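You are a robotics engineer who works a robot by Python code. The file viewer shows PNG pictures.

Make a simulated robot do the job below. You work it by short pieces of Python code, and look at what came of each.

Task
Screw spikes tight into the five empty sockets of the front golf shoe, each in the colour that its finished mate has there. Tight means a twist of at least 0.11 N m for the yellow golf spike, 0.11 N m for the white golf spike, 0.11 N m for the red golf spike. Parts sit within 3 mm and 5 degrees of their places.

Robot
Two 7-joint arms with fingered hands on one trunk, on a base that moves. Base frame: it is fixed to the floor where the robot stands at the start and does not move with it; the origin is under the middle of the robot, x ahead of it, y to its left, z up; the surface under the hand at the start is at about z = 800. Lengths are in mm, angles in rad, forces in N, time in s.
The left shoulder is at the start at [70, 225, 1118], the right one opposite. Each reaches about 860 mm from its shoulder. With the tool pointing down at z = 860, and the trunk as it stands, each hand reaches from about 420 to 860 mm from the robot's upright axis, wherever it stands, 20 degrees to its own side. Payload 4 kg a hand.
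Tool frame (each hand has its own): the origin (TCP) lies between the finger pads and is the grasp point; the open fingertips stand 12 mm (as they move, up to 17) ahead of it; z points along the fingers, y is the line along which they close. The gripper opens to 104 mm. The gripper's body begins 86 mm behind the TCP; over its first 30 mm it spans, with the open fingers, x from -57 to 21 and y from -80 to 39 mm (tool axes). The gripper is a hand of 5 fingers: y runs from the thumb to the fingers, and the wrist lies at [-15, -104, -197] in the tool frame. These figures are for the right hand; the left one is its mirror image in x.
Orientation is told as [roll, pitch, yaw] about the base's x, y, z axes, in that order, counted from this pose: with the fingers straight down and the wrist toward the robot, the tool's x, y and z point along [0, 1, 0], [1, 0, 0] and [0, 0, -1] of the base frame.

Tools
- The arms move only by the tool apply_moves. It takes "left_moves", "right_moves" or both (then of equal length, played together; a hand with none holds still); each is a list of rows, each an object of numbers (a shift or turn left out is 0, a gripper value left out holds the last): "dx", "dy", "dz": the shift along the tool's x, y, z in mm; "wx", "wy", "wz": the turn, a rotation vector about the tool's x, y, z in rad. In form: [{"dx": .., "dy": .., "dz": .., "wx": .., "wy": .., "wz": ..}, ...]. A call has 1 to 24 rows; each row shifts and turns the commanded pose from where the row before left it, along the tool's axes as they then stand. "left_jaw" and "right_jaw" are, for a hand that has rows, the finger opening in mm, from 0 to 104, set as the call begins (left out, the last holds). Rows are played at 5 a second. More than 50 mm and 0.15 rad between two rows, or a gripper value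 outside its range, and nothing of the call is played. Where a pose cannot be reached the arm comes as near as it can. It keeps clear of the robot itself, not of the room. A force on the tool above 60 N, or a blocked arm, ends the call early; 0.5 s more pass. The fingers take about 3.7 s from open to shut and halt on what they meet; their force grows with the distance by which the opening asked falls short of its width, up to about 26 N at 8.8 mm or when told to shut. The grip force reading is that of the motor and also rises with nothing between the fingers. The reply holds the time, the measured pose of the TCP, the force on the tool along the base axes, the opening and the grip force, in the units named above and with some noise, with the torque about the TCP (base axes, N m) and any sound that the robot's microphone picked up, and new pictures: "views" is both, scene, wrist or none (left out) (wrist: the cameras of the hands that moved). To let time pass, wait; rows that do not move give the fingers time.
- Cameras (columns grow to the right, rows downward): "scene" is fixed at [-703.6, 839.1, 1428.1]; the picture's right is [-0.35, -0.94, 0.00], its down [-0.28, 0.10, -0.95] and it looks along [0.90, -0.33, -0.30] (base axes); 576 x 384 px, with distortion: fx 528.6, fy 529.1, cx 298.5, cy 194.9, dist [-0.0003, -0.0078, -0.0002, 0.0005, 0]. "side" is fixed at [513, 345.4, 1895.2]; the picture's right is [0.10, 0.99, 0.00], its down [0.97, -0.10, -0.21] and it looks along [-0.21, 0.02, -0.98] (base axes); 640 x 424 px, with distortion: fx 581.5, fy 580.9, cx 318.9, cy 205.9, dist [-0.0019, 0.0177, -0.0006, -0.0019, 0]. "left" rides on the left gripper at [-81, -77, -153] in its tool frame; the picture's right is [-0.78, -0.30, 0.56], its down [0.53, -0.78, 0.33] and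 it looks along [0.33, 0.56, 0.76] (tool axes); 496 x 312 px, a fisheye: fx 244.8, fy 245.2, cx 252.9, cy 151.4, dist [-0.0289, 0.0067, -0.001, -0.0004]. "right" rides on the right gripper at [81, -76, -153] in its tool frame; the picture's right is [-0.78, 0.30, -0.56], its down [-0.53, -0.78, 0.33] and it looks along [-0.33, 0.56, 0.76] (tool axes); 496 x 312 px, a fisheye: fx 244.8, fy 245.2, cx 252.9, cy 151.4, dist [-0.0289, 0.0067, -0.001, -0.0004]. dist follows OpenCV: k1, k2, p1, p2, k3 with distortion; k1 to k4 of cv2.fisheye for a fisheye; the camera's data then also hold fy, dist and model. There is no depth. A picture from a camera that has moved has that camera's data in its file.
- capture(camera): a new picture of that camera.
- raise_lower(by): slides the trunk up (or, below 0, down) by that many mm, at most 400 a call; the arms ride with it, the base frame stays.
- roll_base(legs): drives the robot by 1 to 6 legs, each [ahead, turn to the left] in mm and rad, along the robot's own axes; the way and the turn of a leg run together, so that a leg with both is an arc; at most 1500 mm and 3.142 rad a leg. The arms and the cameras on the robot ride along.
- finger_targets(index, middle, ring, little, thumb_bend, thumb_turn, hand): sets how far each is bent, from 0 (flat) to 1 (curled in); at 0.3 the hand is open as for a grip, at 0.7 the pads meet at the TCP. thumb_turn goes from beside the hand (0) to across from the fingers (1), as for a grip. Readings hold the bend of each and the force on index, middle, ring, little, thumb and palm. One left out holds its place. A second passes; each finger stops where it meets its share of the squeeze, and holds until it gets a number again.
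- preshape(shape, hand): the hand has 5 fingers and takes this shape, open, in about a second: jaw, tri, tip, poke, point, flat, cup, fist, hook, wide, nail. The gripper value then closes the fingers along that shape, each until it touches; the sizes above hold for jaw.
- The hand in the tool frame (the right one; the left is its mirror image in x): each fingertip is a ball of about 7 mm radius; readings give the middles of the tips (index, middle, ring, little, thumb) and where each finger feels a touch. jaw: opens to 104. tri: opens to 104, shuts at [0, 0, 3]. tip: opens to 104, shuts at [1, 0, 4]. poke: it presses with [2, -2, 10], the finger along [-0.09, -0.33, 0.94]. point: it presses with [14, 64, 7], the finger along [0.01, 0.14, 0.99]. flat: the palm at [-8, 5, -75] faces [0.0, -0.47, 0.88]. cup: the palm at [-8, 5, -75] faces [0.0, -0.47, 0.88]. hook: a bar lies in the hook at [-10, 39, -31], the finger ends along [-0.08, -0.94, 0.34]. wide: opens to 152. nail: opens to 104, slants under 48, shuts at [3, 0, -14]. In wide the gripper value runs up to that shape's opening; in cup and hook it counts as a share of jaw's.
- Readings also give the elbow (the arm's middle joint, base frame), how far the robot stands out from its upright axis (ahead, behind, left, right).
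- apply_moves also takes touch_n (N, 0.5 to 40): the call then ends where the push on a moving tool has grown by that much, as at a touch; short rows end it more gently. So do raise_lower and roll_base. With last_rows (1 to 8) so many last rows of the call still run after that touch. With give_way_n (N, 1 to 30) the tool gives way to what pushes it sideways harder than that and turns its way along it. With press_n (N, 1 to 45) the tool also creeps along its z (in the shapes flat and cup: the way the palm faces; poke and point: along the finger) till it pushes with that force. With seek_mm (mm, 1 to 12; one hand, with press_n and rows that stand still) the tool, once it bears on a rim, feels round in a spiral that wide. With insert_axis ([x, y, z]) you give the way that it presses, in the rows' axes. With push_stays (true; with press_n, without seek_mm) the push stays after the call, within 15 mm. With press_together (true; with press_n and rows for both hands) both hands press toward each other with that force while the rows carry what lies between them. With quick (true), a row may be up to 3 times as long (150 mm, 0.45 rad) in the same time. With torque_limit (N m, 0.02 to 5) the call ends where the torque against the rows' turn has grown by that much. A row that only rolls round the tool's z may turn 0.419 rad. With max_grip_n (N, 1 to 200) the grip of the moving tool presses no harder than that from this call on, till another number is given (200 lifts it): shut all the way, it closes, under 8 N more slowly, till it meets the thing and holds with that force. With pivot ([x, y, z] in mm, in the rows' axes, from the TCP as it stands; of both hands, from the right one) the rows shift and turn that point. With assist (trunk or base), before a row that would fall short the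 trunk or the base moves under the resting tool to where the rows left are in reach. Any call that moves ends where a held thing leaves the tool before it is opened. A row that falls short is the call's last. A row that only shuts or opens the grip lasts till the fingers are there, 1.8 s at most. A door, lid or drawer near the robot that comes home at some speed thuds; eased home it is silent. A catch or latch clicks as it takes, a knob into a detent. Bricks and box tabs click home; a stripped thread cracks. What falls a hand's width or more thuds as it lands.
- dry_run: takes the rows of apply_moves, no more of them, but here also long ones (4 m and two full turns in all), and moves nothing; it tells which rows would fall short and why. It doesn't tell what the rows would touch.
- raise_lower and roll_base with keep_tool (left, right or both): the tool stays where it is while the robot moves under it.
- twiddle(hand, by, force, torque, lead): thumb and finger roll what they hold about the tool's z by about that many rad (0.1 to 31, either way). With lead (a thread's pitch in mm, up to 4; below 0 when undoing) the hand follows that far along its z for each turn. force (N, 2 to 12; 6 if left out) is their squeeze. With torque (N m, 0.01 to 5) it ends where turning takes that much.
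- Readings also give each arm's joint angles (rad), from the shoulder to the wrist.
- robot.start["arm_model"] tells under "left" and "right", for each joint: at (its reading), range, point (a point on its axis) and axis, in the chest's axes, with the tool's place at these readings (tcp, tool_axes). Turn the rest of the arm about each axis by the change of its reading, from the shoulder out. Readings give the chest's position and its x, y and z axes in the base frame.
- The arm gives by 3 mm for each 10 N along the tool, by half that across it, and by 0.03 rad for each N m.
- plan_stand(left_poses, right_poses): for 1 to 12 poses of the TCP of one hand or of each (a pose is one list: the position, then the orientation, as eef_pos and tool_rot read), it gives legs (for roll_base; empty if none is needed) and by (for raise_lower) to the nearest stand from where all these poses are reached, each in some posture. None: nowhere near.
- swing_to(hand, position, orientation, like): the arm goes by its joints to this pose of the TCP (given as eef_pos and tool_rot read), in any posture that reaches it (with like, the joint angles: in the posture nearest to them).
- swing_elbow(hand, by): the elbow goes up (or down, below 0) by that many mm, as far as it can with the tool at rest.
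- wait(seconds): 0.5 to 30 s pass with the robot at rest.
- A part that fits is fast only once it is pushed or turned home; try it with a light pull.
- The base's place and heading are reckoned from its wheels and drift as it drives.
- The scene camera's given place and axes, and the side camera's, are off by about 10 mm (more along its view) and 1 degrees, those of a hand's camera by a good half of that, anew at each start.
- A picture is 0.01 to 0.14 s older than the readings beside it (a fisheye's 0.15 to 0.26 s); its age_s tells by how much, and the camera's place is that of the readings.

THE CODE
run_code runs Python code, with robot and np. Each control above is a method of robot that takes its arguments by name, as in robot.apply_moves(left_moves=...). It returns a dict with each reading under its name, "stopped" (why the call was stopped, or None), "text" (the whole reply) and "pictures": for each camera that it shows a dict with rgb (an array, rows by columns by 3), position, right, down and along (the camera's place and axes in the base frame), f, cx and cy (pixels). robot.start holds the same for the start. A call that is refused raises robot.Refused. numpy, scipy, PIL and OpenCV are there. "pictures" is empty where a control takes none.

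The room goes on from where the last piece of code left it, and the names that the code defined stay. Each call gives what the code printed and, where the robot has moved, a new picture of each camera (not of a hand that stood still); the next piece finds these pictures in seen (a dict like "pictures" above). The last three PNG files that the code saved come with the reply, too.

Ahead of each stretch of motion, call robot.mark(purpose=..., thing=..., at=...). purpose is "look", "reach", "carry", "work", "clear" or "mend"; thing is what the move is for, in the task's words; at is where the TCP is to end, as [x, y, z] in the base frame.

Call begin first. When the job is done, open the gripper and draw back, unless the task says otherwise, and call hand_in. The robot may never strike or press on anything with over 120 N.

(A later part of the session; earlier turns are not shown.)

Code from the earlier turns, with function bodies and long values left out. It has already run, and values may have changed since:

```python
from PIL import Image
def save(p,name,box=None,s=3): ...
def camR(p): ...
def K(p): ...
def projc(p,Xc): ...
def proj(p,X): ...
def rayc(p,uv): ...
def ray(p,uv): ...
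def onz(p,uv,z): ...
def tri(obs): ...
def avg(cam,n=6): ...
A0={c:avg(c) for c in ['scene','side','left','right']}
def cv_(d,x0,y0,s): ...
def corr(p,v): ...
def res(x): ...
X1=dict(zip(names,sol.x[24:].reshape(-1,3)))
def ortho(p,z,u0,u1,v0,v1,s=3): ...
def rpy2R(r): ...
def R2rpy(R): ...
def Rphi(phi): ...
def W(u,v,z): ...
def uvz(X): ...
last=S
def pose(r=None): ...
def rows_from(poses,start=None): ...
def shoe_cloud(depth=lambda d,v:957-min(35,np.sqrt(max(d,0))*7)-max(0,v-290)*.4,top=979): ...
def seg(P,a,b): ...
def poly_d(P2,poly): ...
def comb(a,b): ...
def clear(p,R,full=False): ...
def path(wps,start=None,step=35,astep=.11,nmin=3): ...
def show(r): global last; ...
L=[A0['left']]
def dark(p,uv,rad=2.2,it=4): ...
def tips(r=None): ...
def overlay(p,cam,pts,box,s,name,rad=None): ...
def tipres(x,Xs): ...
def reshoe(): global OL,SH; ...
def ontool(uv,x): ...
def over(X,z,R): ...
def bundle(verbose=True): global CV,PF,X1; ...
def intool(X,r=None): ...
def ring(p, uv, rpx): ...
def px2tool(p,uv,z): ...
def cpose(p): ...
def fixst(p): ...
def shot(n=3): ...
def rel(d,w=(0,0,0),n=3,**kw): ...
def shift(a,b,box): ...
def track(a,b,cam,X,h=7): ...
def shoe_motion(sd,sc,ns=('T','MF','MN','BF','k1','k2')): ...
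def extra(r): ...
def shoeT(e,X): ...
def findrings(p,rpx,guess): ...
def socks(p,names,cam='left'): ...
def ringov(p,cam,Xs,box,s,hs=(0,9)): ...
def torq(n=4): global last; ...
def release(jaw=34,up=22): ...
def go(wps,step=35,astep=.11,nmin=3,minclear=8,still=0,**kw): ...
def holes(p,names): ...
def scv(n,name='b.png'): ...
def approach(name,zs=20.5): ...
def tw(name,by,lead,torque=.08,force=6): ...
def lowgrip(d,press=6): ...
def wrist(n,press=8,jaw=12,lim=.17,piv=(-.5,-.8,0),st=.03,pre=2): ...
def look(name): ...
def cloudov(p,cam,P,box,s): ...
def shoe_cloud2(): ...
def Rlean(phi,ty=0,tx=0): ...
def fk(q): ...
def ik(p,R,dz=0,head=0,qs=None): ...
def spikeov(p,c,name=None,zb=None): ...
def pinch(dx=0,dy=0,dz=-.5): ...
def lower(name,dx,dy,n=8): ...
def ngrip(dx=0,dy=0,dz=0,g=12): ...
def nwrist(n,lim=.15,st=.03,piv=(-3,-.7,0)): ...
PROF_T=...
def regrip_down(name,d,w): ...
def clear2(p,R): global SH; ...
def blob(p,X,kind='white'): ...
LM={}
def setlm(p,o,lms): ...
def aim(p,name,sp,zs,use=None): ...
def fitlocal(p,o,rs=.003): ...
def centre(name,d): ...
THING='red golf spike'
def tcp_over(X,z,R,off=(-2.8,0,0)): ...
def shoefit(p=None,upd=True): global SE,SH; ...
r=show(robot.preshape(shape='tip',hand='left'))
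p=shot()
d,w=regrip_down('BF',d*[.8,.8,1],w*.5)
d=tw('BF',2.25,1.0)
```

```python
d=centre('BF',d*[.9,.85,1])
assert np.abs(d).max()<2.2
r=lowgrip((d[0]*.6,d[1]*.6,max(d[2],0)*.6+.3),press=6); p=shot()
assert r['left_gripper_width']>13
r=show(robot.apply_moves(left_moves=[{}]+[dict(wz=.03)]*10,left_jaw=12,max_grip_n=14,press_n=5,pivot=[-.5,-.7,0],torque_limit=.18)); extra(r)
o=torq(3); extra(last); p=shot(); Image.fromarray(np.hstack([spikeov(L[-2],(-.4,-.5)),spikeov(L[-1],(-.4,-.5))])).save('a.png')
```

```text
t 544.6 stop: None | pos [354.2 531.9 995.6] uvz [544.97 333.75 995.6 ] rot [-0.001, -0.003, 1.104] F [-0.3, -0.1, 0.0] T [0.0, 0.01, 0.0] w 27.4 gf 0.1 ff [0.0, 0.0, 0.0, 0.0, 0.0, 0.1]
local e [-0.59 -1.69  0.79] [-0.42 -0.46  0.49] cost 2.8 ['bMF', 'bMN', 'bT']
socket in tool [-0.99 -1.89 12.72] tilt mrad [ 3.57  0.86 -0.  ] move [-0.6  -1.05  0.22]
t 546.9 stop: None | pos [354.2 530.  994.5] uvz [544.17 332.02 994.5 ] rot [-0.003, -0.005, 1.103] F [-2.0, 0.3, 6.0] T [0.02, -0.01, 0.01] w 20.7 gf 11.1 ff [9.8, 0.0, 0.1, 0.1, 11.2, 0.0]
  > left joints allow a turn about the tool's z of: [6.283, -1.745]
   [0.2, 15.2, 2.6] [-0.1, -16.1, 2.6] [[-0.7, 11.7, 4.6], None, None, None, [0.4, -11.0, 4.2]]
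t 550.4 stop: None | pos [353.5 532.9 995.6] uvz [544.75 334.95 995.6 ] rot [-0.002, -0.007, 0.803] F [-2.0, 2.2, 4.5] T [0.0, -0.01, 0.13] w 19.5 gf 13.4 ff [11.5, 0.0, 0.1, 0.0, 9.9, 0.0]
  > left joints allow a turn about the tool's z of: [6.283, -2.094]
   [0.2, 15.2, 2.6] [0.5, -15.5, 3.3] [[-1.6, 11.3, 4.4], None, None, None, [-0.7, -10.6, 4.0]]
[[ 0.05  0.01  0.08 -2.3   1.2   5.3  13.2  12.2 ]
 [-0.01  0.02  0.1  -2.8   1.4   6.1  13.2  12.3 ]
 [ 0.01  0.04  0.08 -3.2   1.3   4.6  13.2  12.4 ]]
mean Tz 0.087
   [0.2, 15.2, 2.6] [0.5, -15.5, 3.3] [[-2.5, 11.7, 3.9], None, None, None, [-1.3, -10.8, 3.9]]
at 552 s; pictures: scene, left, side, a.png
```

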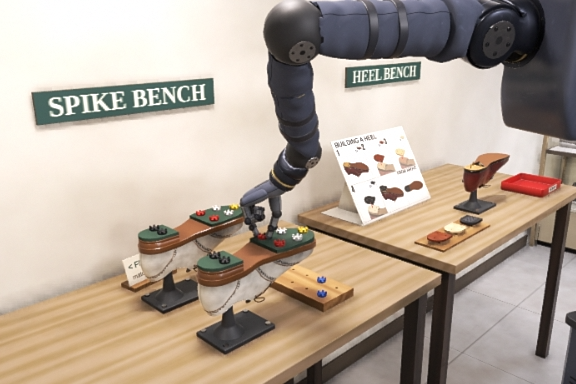

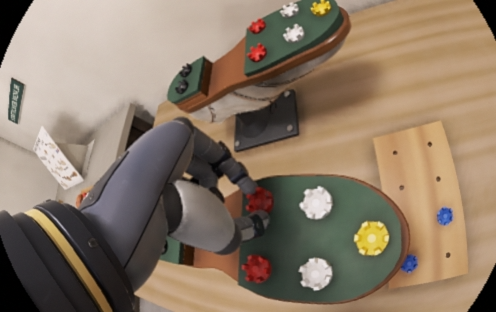

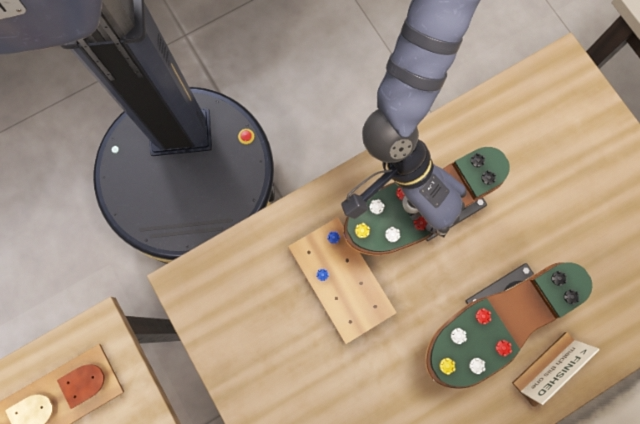

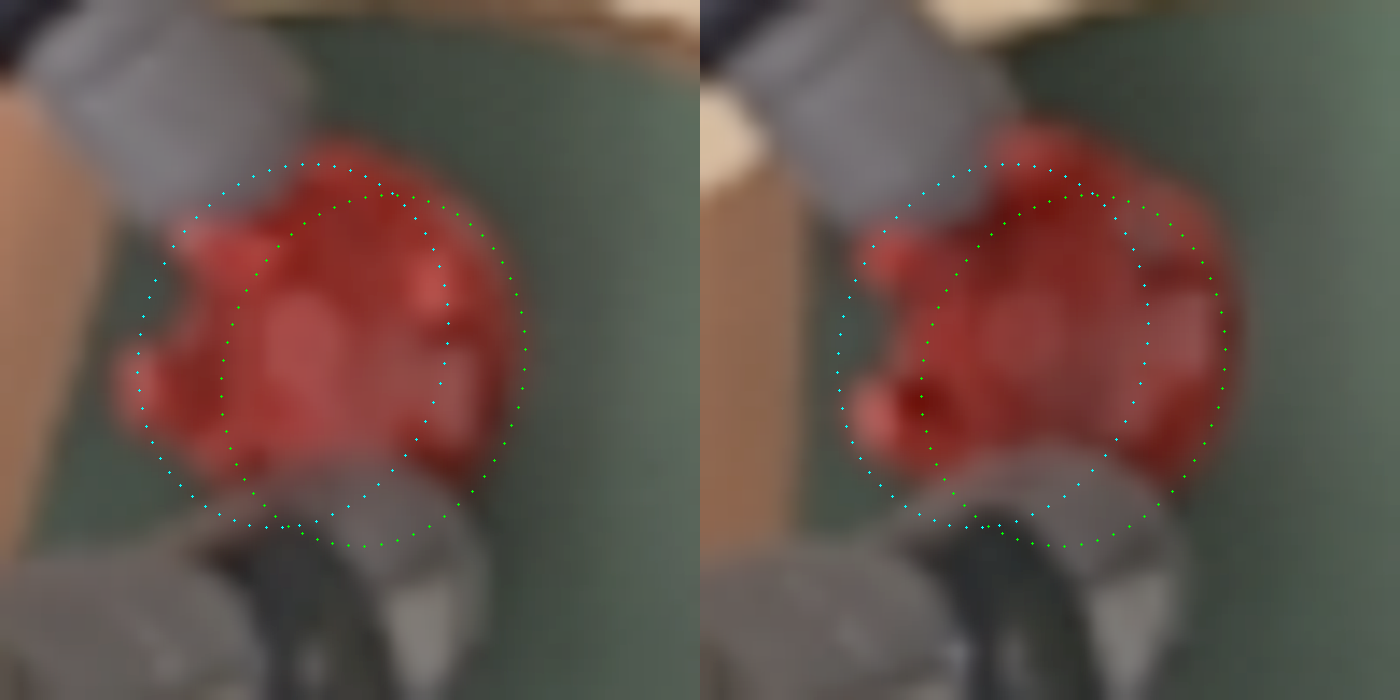

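```python
r=show(robot.apply_moves(left_moves=[dict(wz=.03)]*8,press_n=4.5,pivot=[-1.2,-.3,0])); extra(r)
o=torq(4); extra(last); p=shot(); Image.fromarray(np.hstack([spikeov(L[-2],(-.4,-.5)),spikeov(L[-1],(-.4,-.5))])).save('a.png')
```

```text
t 553.9 stop: None | pos [353.9 532.3 994.6] uvz [544.86 334.24 994.6 ] rot [0.0, -0.007, 0.563] F [-1.5, 2.2, 4.1] T [-0.03, 0.01, 0.1] w 19.1 gf 14.1 ff [11.6, 0.0, 0.0, 0.0, 12.5, 0.0]
  > left joints allow a turn about the tool's z of: [5.934, -2.269]
   [0.2, 15.5, 4.2] [-1.2, -16.0, 3.3] [[-0.2, 11.0, 4.3], None, None, None, [-1.3, -10.8, 3.6]]
[[ 0.01  0.04  0.15 -2.1   1.4   4.9  11.7  12.6 ]
 [-0.01 -0.02  0.09 -1.6   0.6   3.5  11.7  12.5 ]
 [ 0.   -0.01  0.14 -1.8   1.    5.7  11.6  12.5 ]
 [-0.01 -0.02  0.11 -2.3   0.8   3.9  11.6  12.5 ]]
mean Tz 0.122
   [-1.2, 14.9, 3.6] [-1.2, -16.0, 3.3] [[-0.5, 11.6, 3.8], None, None, None, [-0.4, -11.0, 4.1]]
at 556 s; pictures: scene, left, side, a.png
```

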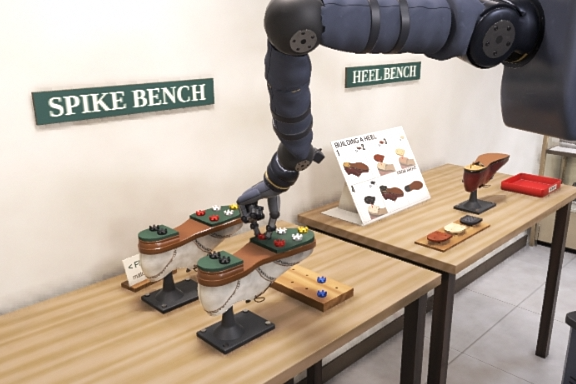

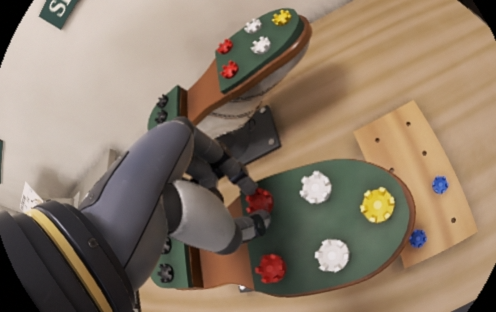

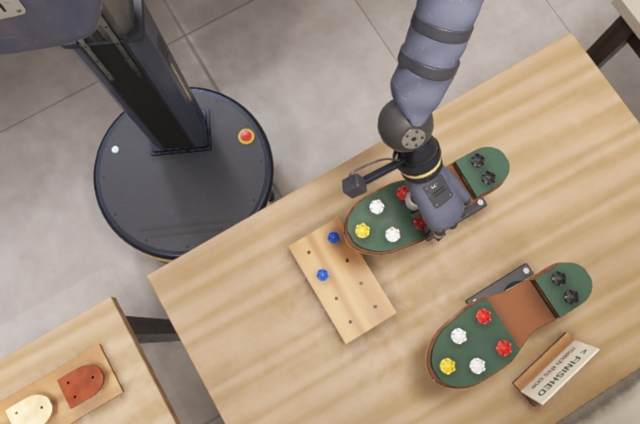

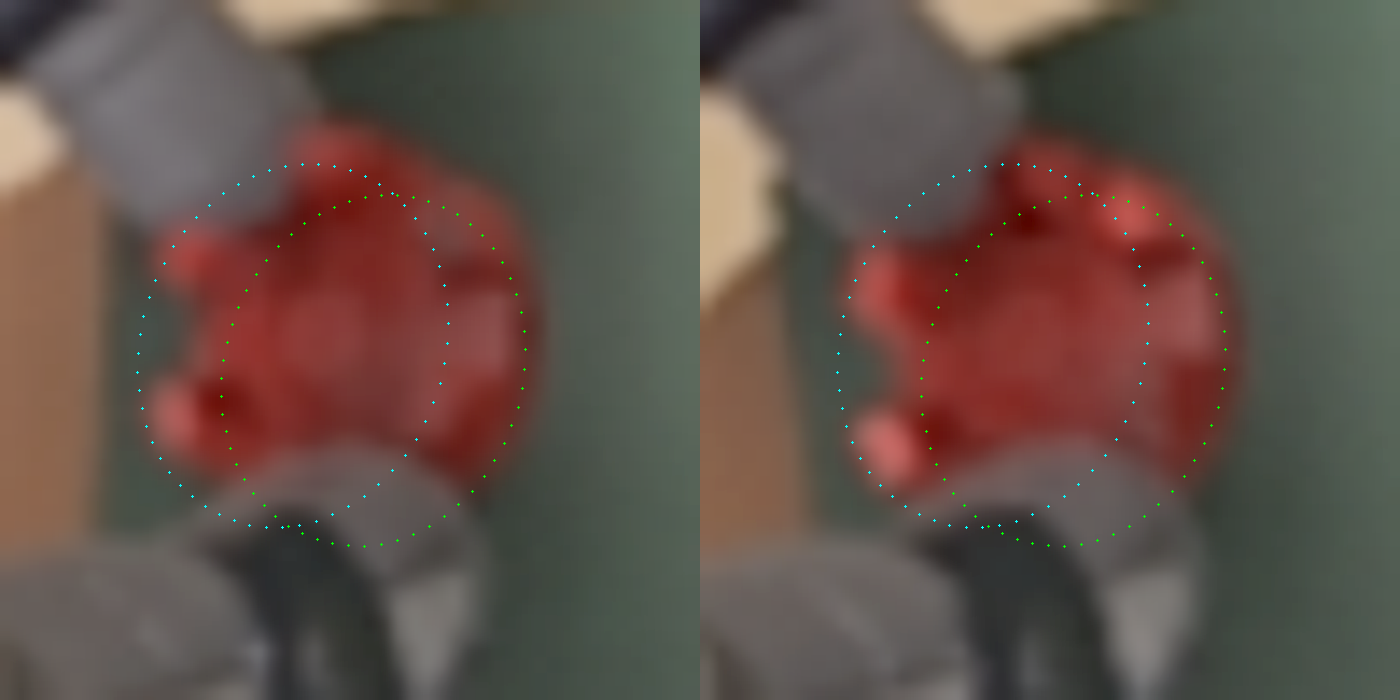

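```python
r=show(robot.apply_moves(left_moves=[dict(dx=.5)]+[dict(wz=.03)]*7,max_grip_n=16,press_n=4.5,pivot=[-1.2,-.3,0])); extra(r)
o=torq(4); extra(last); p=shot(); Image.fromarray(np.hstack([spikeov(L[-2],(-.4,-.5)),spikeov(L[-1],(-.4,-.5))])).save('a.png')
```

```text
t 558.0 stop: None | pos [354.8 532.2 995.8] uvz [545.64 333.77 995.8 ] rot [-0.005, -0.008, 0.352] F [-0.8, -1.7, 4.3] T [-0.05, 0.02, 0.14] w 19.6 gf 12.0 ff [8.6, 0.0, 0.0, 0.1, 9.8, 0.1]
  > left joints allow a turn about the tool's z of: [5.76, -2.443]
   [-0.9, 15.6, 2.8] [-1.2, -16.0, 3.3] [[-0.9, 10.9, 5.1], None, None, None, [-0.1, -10.4, 4.9]]
[[ 0.02 -0.02  0.08 -0.5  -0.8   5.2  11.2  12.3 ]
 [ 0.    0.02  0.07 -0.1  -1.3   3.3   4.9   5.7 ]
 [-0.01  0.02  0.06 -0.6  -0.3   5.1   7.5   8.8 ]
 [ 0.   -0.01  0.09 -0.8  -1.3   5.6  10.2  11.3 ]]
mean Tz 0.075
   [-0.3, 15.1, 2.9] [-0.2, -16.0, 3.2] [[-0.7, 10.4, 4.7], None, None, None, [-0.7, -11.4, 4.9]]
at 560 s; pictures: scene, left, side, a.png
```

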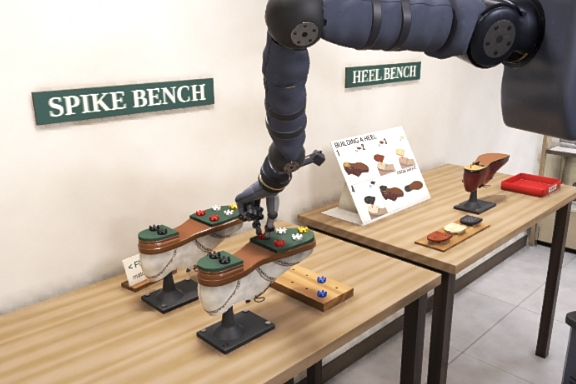

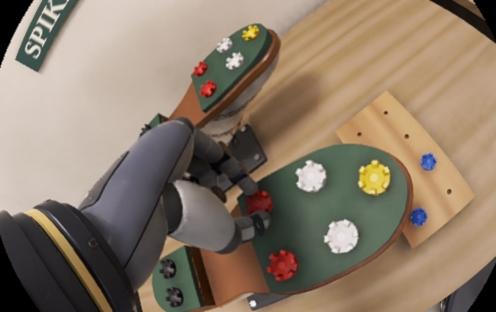

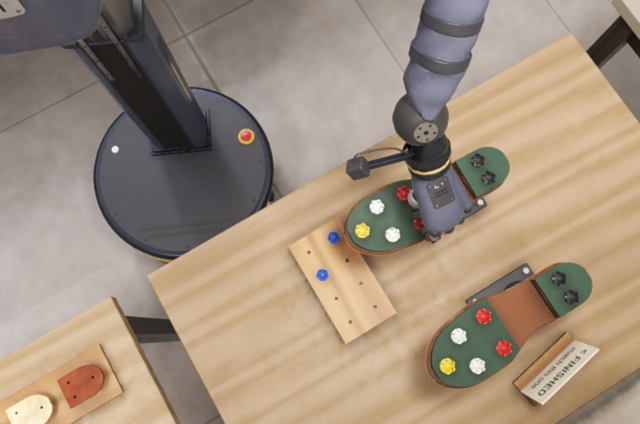

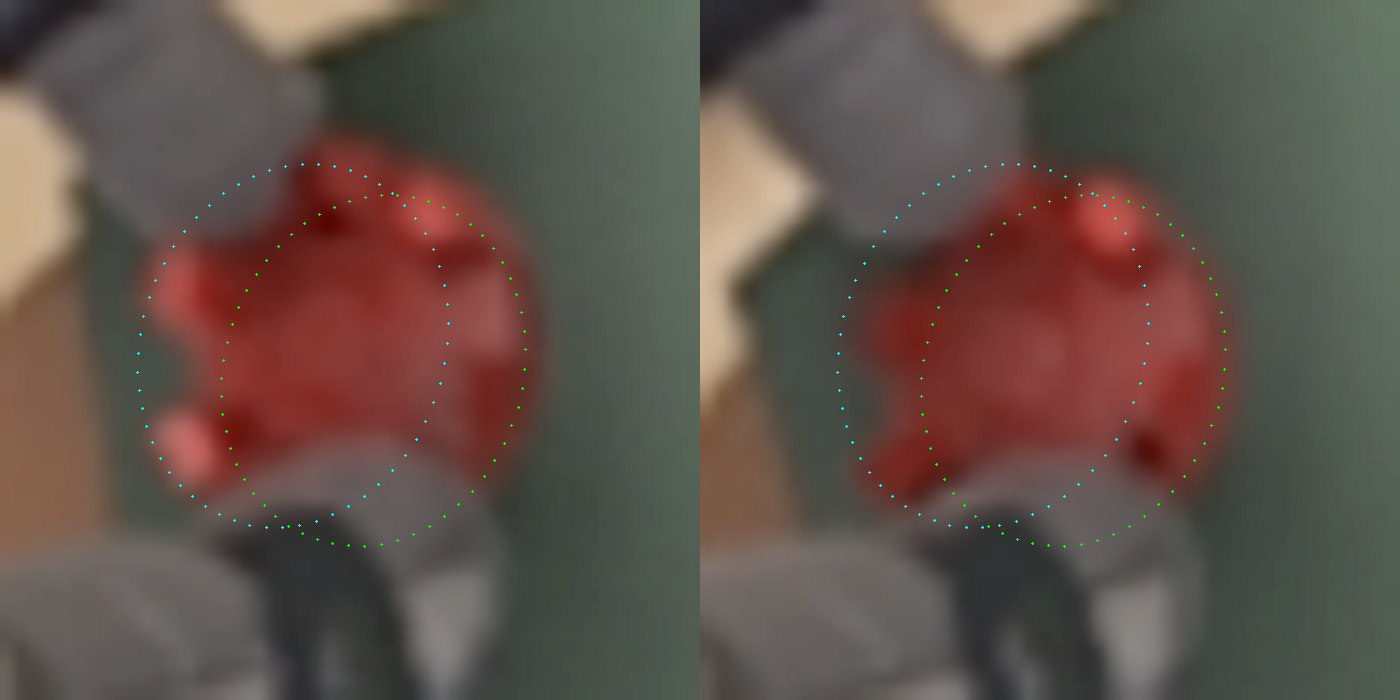

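```python
r=show(robot.apply_moves(left_moves=[dict(dz=-.7),{},{}],left_jaw=27))
r=lowgrip((-.3,0,.6),press=7); p=shot()
assert r['left_gripper_width']>13
r=wrist(11,press=8,pre=1,lim=None); o=torq(3); extra(last); p=shot(); Image.fromarray(np.hstack([spikeov(L[-2],(-.4,-.5)),spikeov(L[-1],(-.4,-.5))])).save('a.png')
```

```text
t 561.7 stop: None | pos [355.3 531.6 993.8] uvz [545.84 333.01 993.8 ] rot [-0.002, -0.005, 0.349] F [0.8, -0.2, -1.2] T [0.0, -0.02, 0.01] w 24.3 gf 0.1 ff [0.0, 0.0, 0.1, 0.0, 0.1, 0.0]
t 563.7 stop: None | pos [353.9 530.5 993.5] uvz [544.11 332.6  993.5 ] rot [-0.003, -0.006, 0.35] F [-0.7, -0.8, 6.5] T [-0.05, 0.08, 0.03] w 21.3 gf 11.9 ff [10.9, 0.0, 0.0, 0.0, 14.9, 0.0]
  > left joints allow a turn about the tool's z of: [5.76, -2.443]
   [0.0, 14.4, 3.2] [-0.5, -16.3, 2.1] [[-1.0, 10.6, 3.9], None, None, None, [-0.5, -14.4, 3.7]]
t 566.9 stop: None | pos [353.9 530.5 993.5] uvz [544.11 332.6  993.5 ] rot [0.003, -0.007, 0.022] F [-1.0, 0.7, 9.3] T [-0.04, 0.05, 0.13] w 21.0 gf 12.2 ff [12.0, 0.1, 0.1, 0.0, 16.6, 0.0]
  > left joints allow a turn about the tool's z of: [5.411, -2.793]
   [0.0, 14.4, 3.2] [-1.7, -17.3, 1.9] [[-1.3, 12.5, 5.1], None, None, None, [-2.6, -14.2, 5.0]]
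[[-0.02  0.06  0.15 -0.4   0.2   9.3  12.2  15.3 ]
 [-0.05  0.02  0.11 -1.8   0.1   8.8  12.1  15.2 ]
 [-0.01  0.03  0.13 -0.3  -0.2   9.5  12.2  14.8 ]]
mean Tz 0.130
   [0.2, 15.0, 5.0] [-0.7, -15.9, 3.0] [[-1.7, 12.7, 4.1], None, None, None, [-2.5, -12.8, 5.3]]
at 568 s; pictures: scene, left, side, a.png
```

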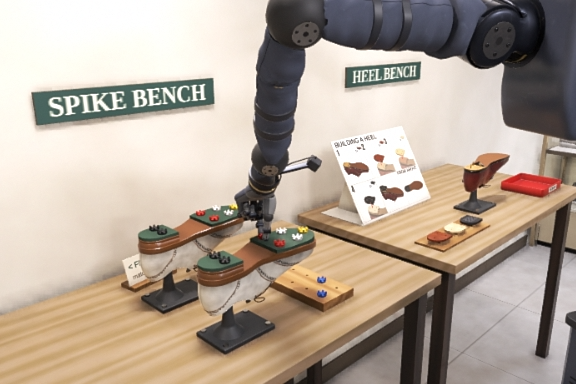

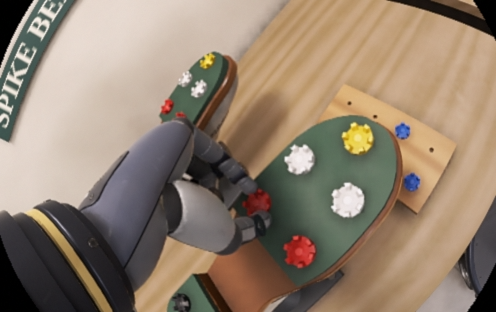

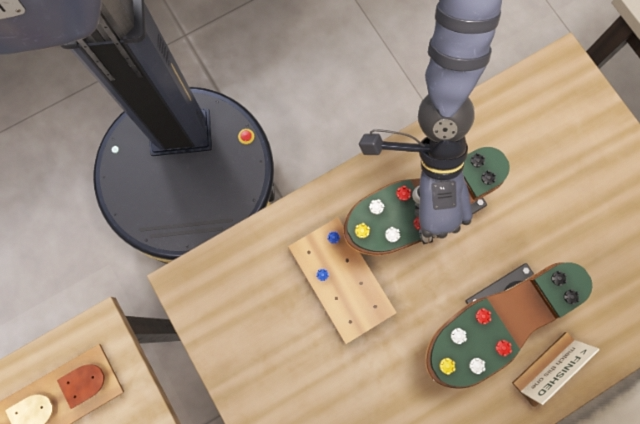

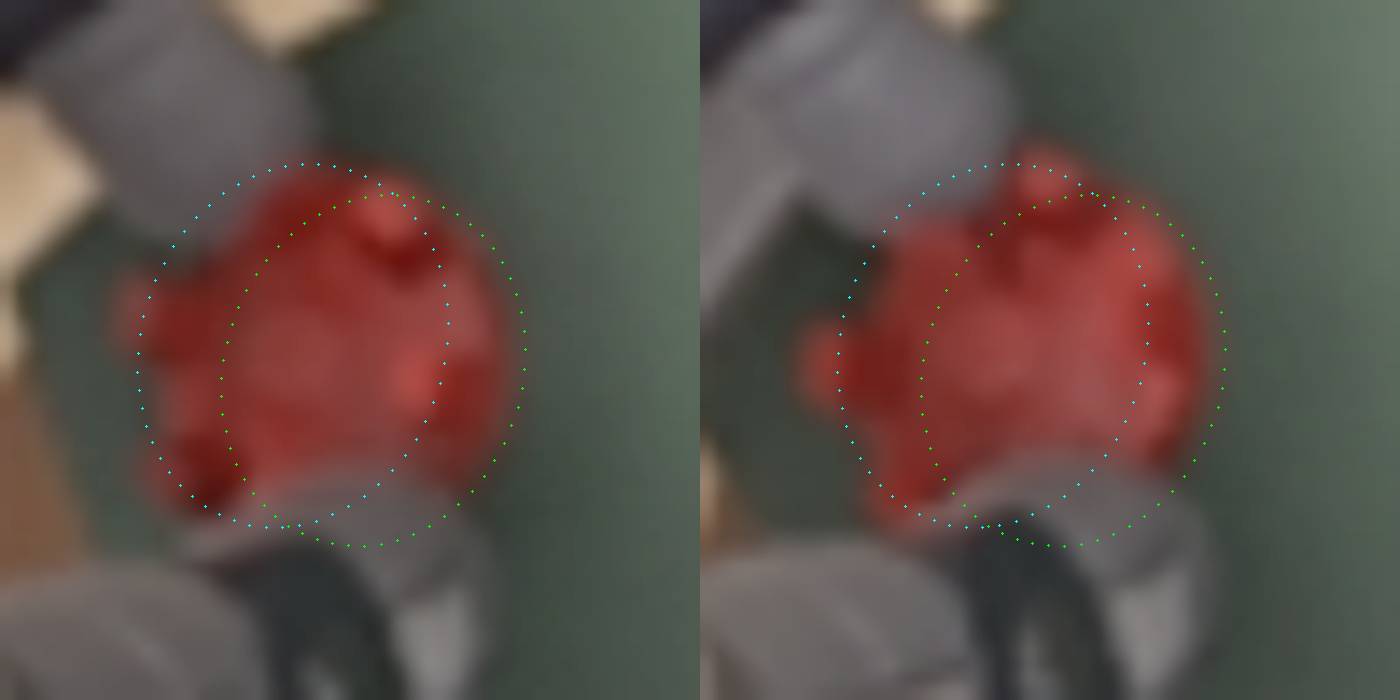

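```python
r=show(robot.apply_moves(left_moves=[dict(dx=.3)]+[dict(wz=.03)]*7,max_grip_n=16,press_n=3,pivot=[0,-.6,0])); extra(r)
o=torq(4); extra(last); p=shot(); Image.fromarray(np.hstack([spikeov(L[-2],(-.4,-.5)),spikeov(L[-1],(-.4,-.5))])).save('a.png')
```

```text
t 570.4 stop: None | pos [353.4 530.3 993.8] uvz [543.57 332.63 993.8 ] rot [0.003, -0.007, -0.182] F [-1.0, 0.3, 2.1] T [-0.04, -0.02, 0.21] w 19.6 gf 16.3 ff [16.4, 0.0, 0.0, 0.0, 15.6, 0.0]
  > left joints allow a turn about the tool's z of: [5.236, -3.142]
   [0.6, 15.3, 4.5] [-1.5, -15.4, 1.7] [[-0.6, 12.3, 4.5], None, None, None, [-1.1, -10.7, 3.3]]
[[ 0.02 -0.06  0.21 -0.3  -0.2   3.7  16.9  15.2 ]
 [-0.02 -0.01  0.22 -1.4   0.5   2.7  16.9  15.  ]
 [ 0.03 -0.04  0.17  0.3   0.    3.5  16.8  15.  ]
 [-0.03 -0.05  0.2  -0.1  -0.7   2.6  16.8  15.  ]]
mean Tz 0.200
   [0.6, 15.3, 4.5] [-1.5, -15.4, 1.7] [[-0.9, 11.6, 4.9], None, None, None, [-1.3, -10.9, 2.9]]
at 572 s; pictures: scene, left, side, a.png
```

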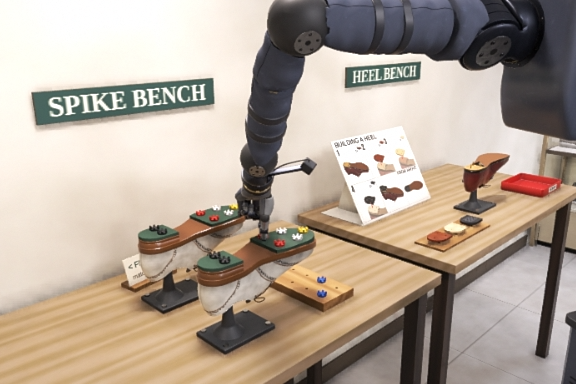

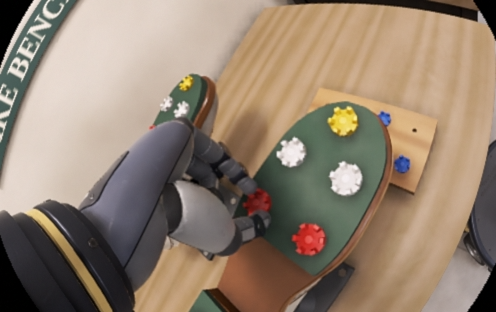

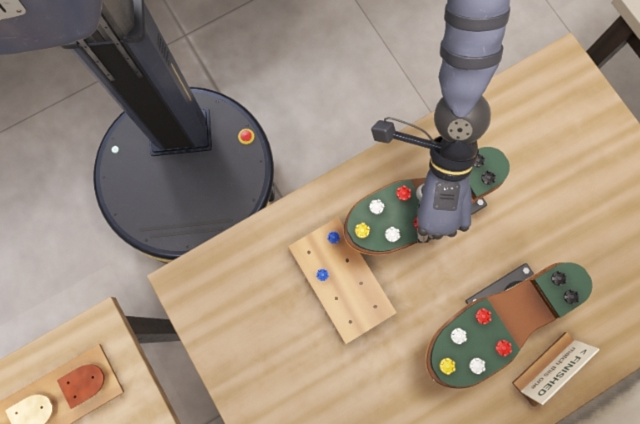

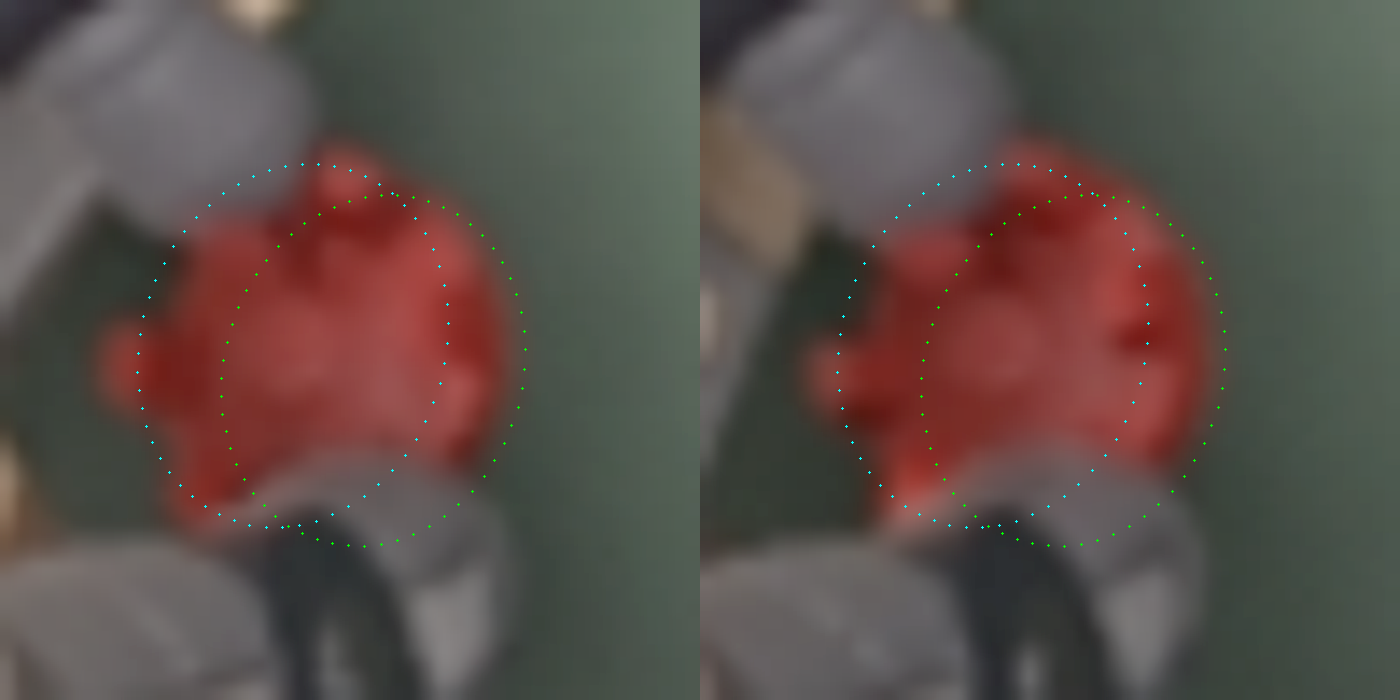

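```python
r=release()
tg=W(480,385,1170); robot.mark(purpose='clear',thing='front golf shoe',at=[float(x) for x in np.round(tg)])
p0,Rc=pose(); r=go([(tg,Rc)],left_jaw=104,still=3,views='both'); extra(r)
p=shot(); LM.clear(); sd=avg('side'); sc=avg('scene')
save(sd,'a.png',(270,130,620,424),4); save(sc,'b.png',(110,180,370,370),5); save(p,'c.png',(220,60,440,280),5)
for nm,b_ in dict(mate=(420,295,530,395),sign=(510,330,605,410),blue1=(325,229,342,246),blue2=(314,266,331,283),heel=(455,140,515,195)).items(): print(nm,shift(A0['side'],sd,b_))
```

```text
t 573.9 stop: None | pos [ 355.5  531.1 1015.4] uvz [ 545.81  332.48 1015.4 ] rot [0.005, -0.009, -0.188] F [-0.5, 1.4, 0.4] T [-0.01, 0.04, -0.01] w 36.5 gf 0.1 ff [0.1, 0.0, 0.0, 0.0, 0.0, 0.1]
  > left joints allow a turn about the tool's z of: [6.109, -2.967]
   [-0.1, 24.2, 3.3] [0.4, -24.6, 1.7] None
rows 7 clear 35.8
t 576.0 stop: None | pos [ 276.2  552.  1169.2] uvz [ 482.64  384.77 1169.2 ] rot [0.005, -0.009, -0.188] F [-0.4, 0.4, 0.8] T [-0.04, 0.0, -0.02] w 97.5 gf 0.1 ff [0.0, 0.0, 0.1, 0.1, 0.0, 0.0]
  > left joints allow a turn about the tool's z of: [6.283, -3.84]
   [0.3, 57.8, 1.8] [-0.3, -59.3, 1.8] None
mate (array([ 0.02, -0.01]), 0.999)
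sign (array([ 0.01, -0.03]), 0.999)
blue1 (array([ 0.39, -0.26]), 0.976)
blue2 (array([-0.23,  0.52]), 0.985)
heel (array([-0.76,  1.59]), 0.716)
at 577 s; pictures: scene, left, side, a.png, b.png, c.png
```

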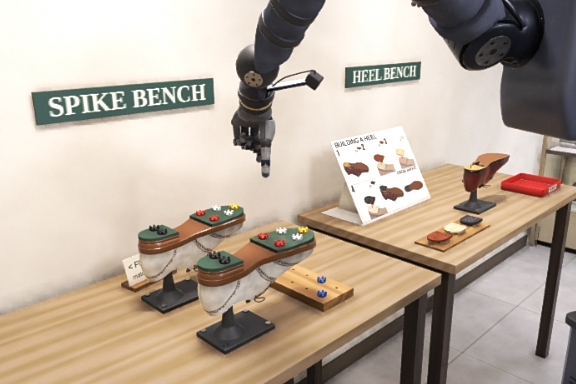

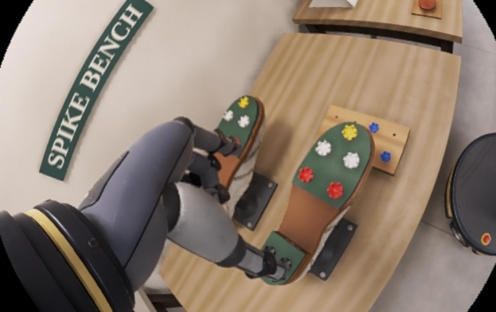

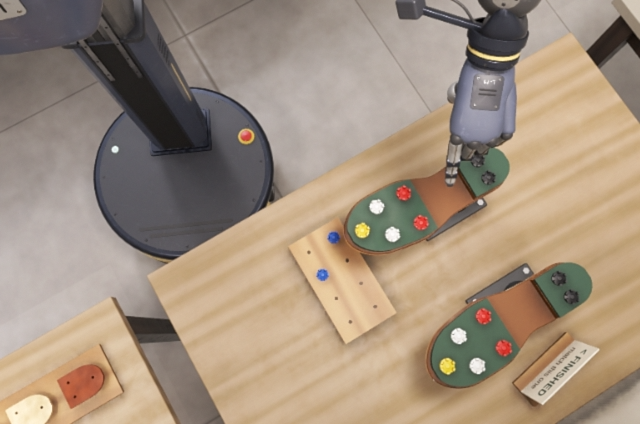

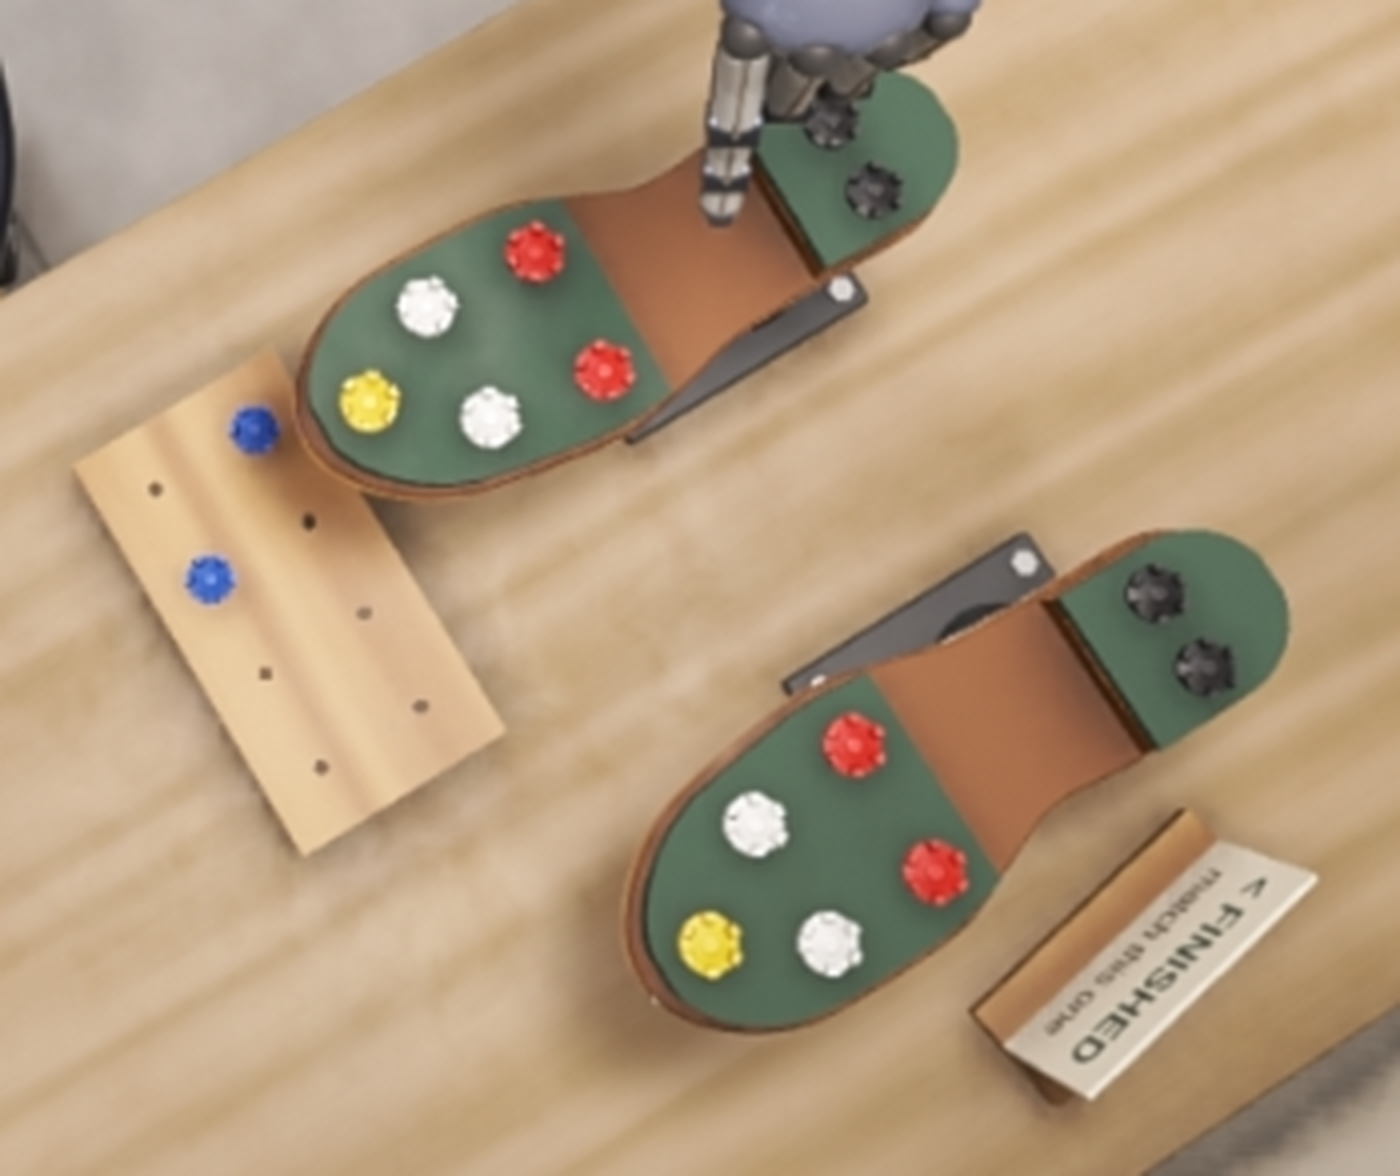

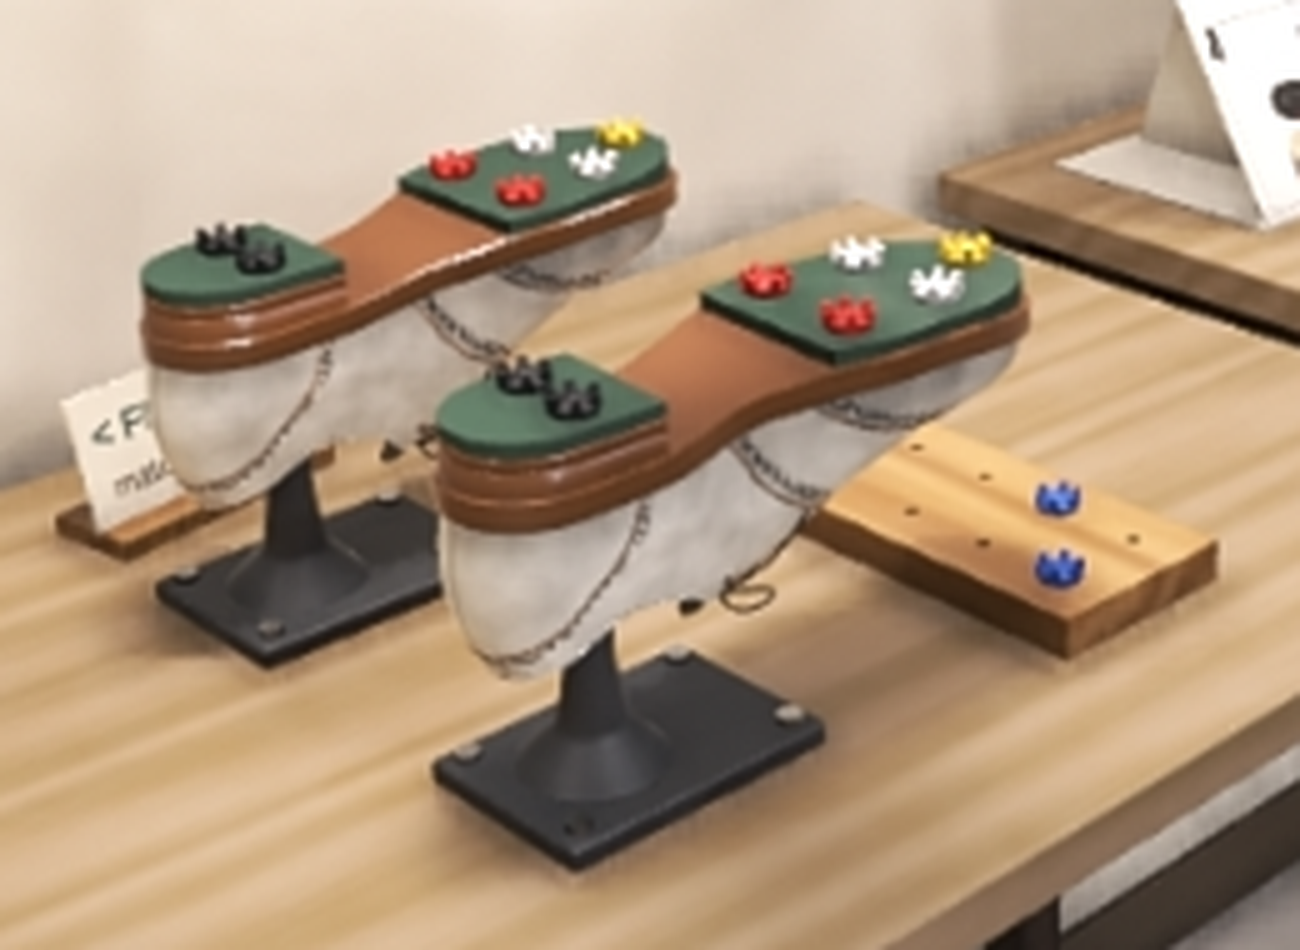

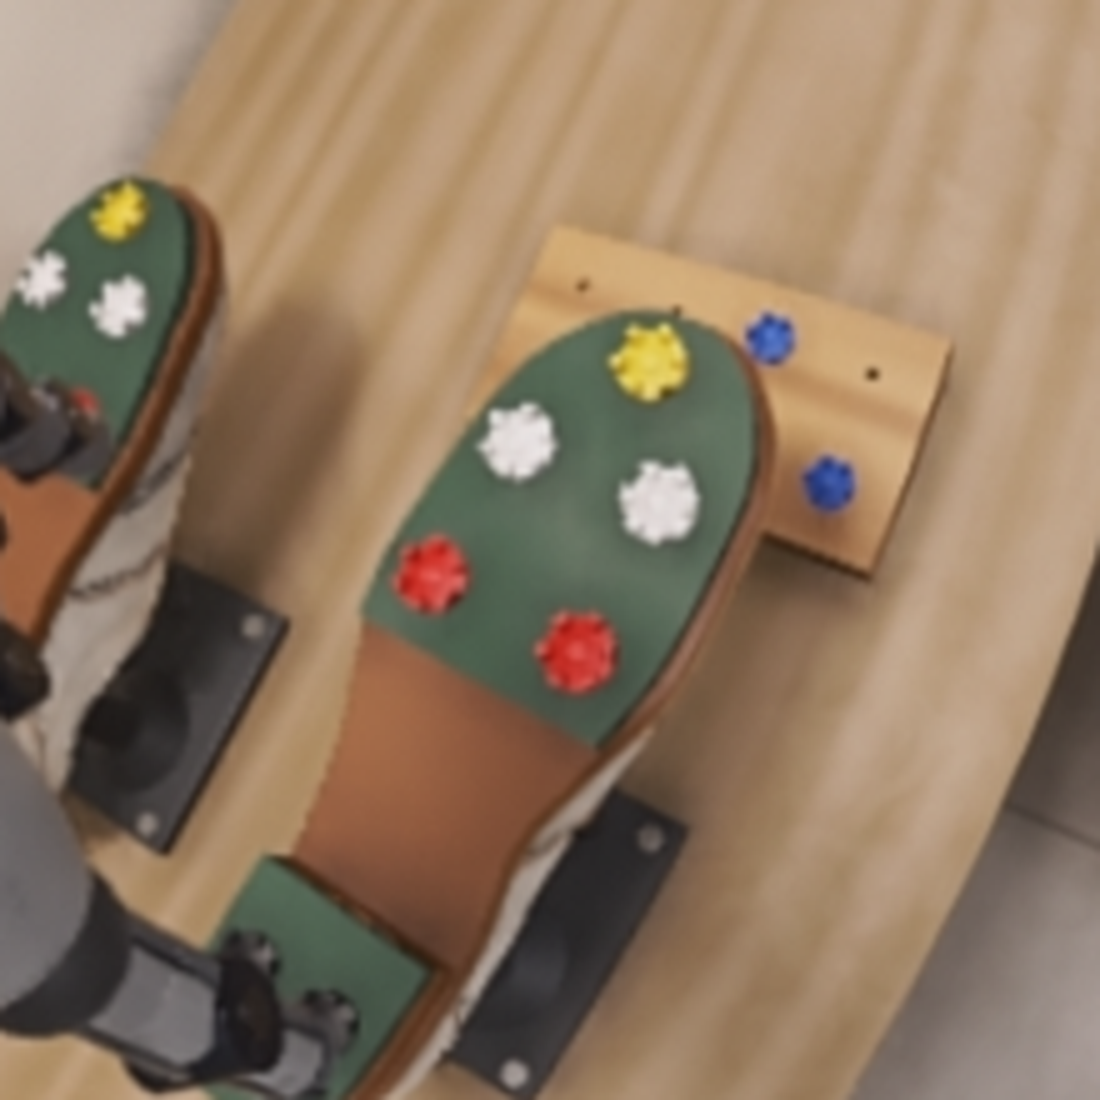

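Request:
hand_in()

```text
Handed in.
```

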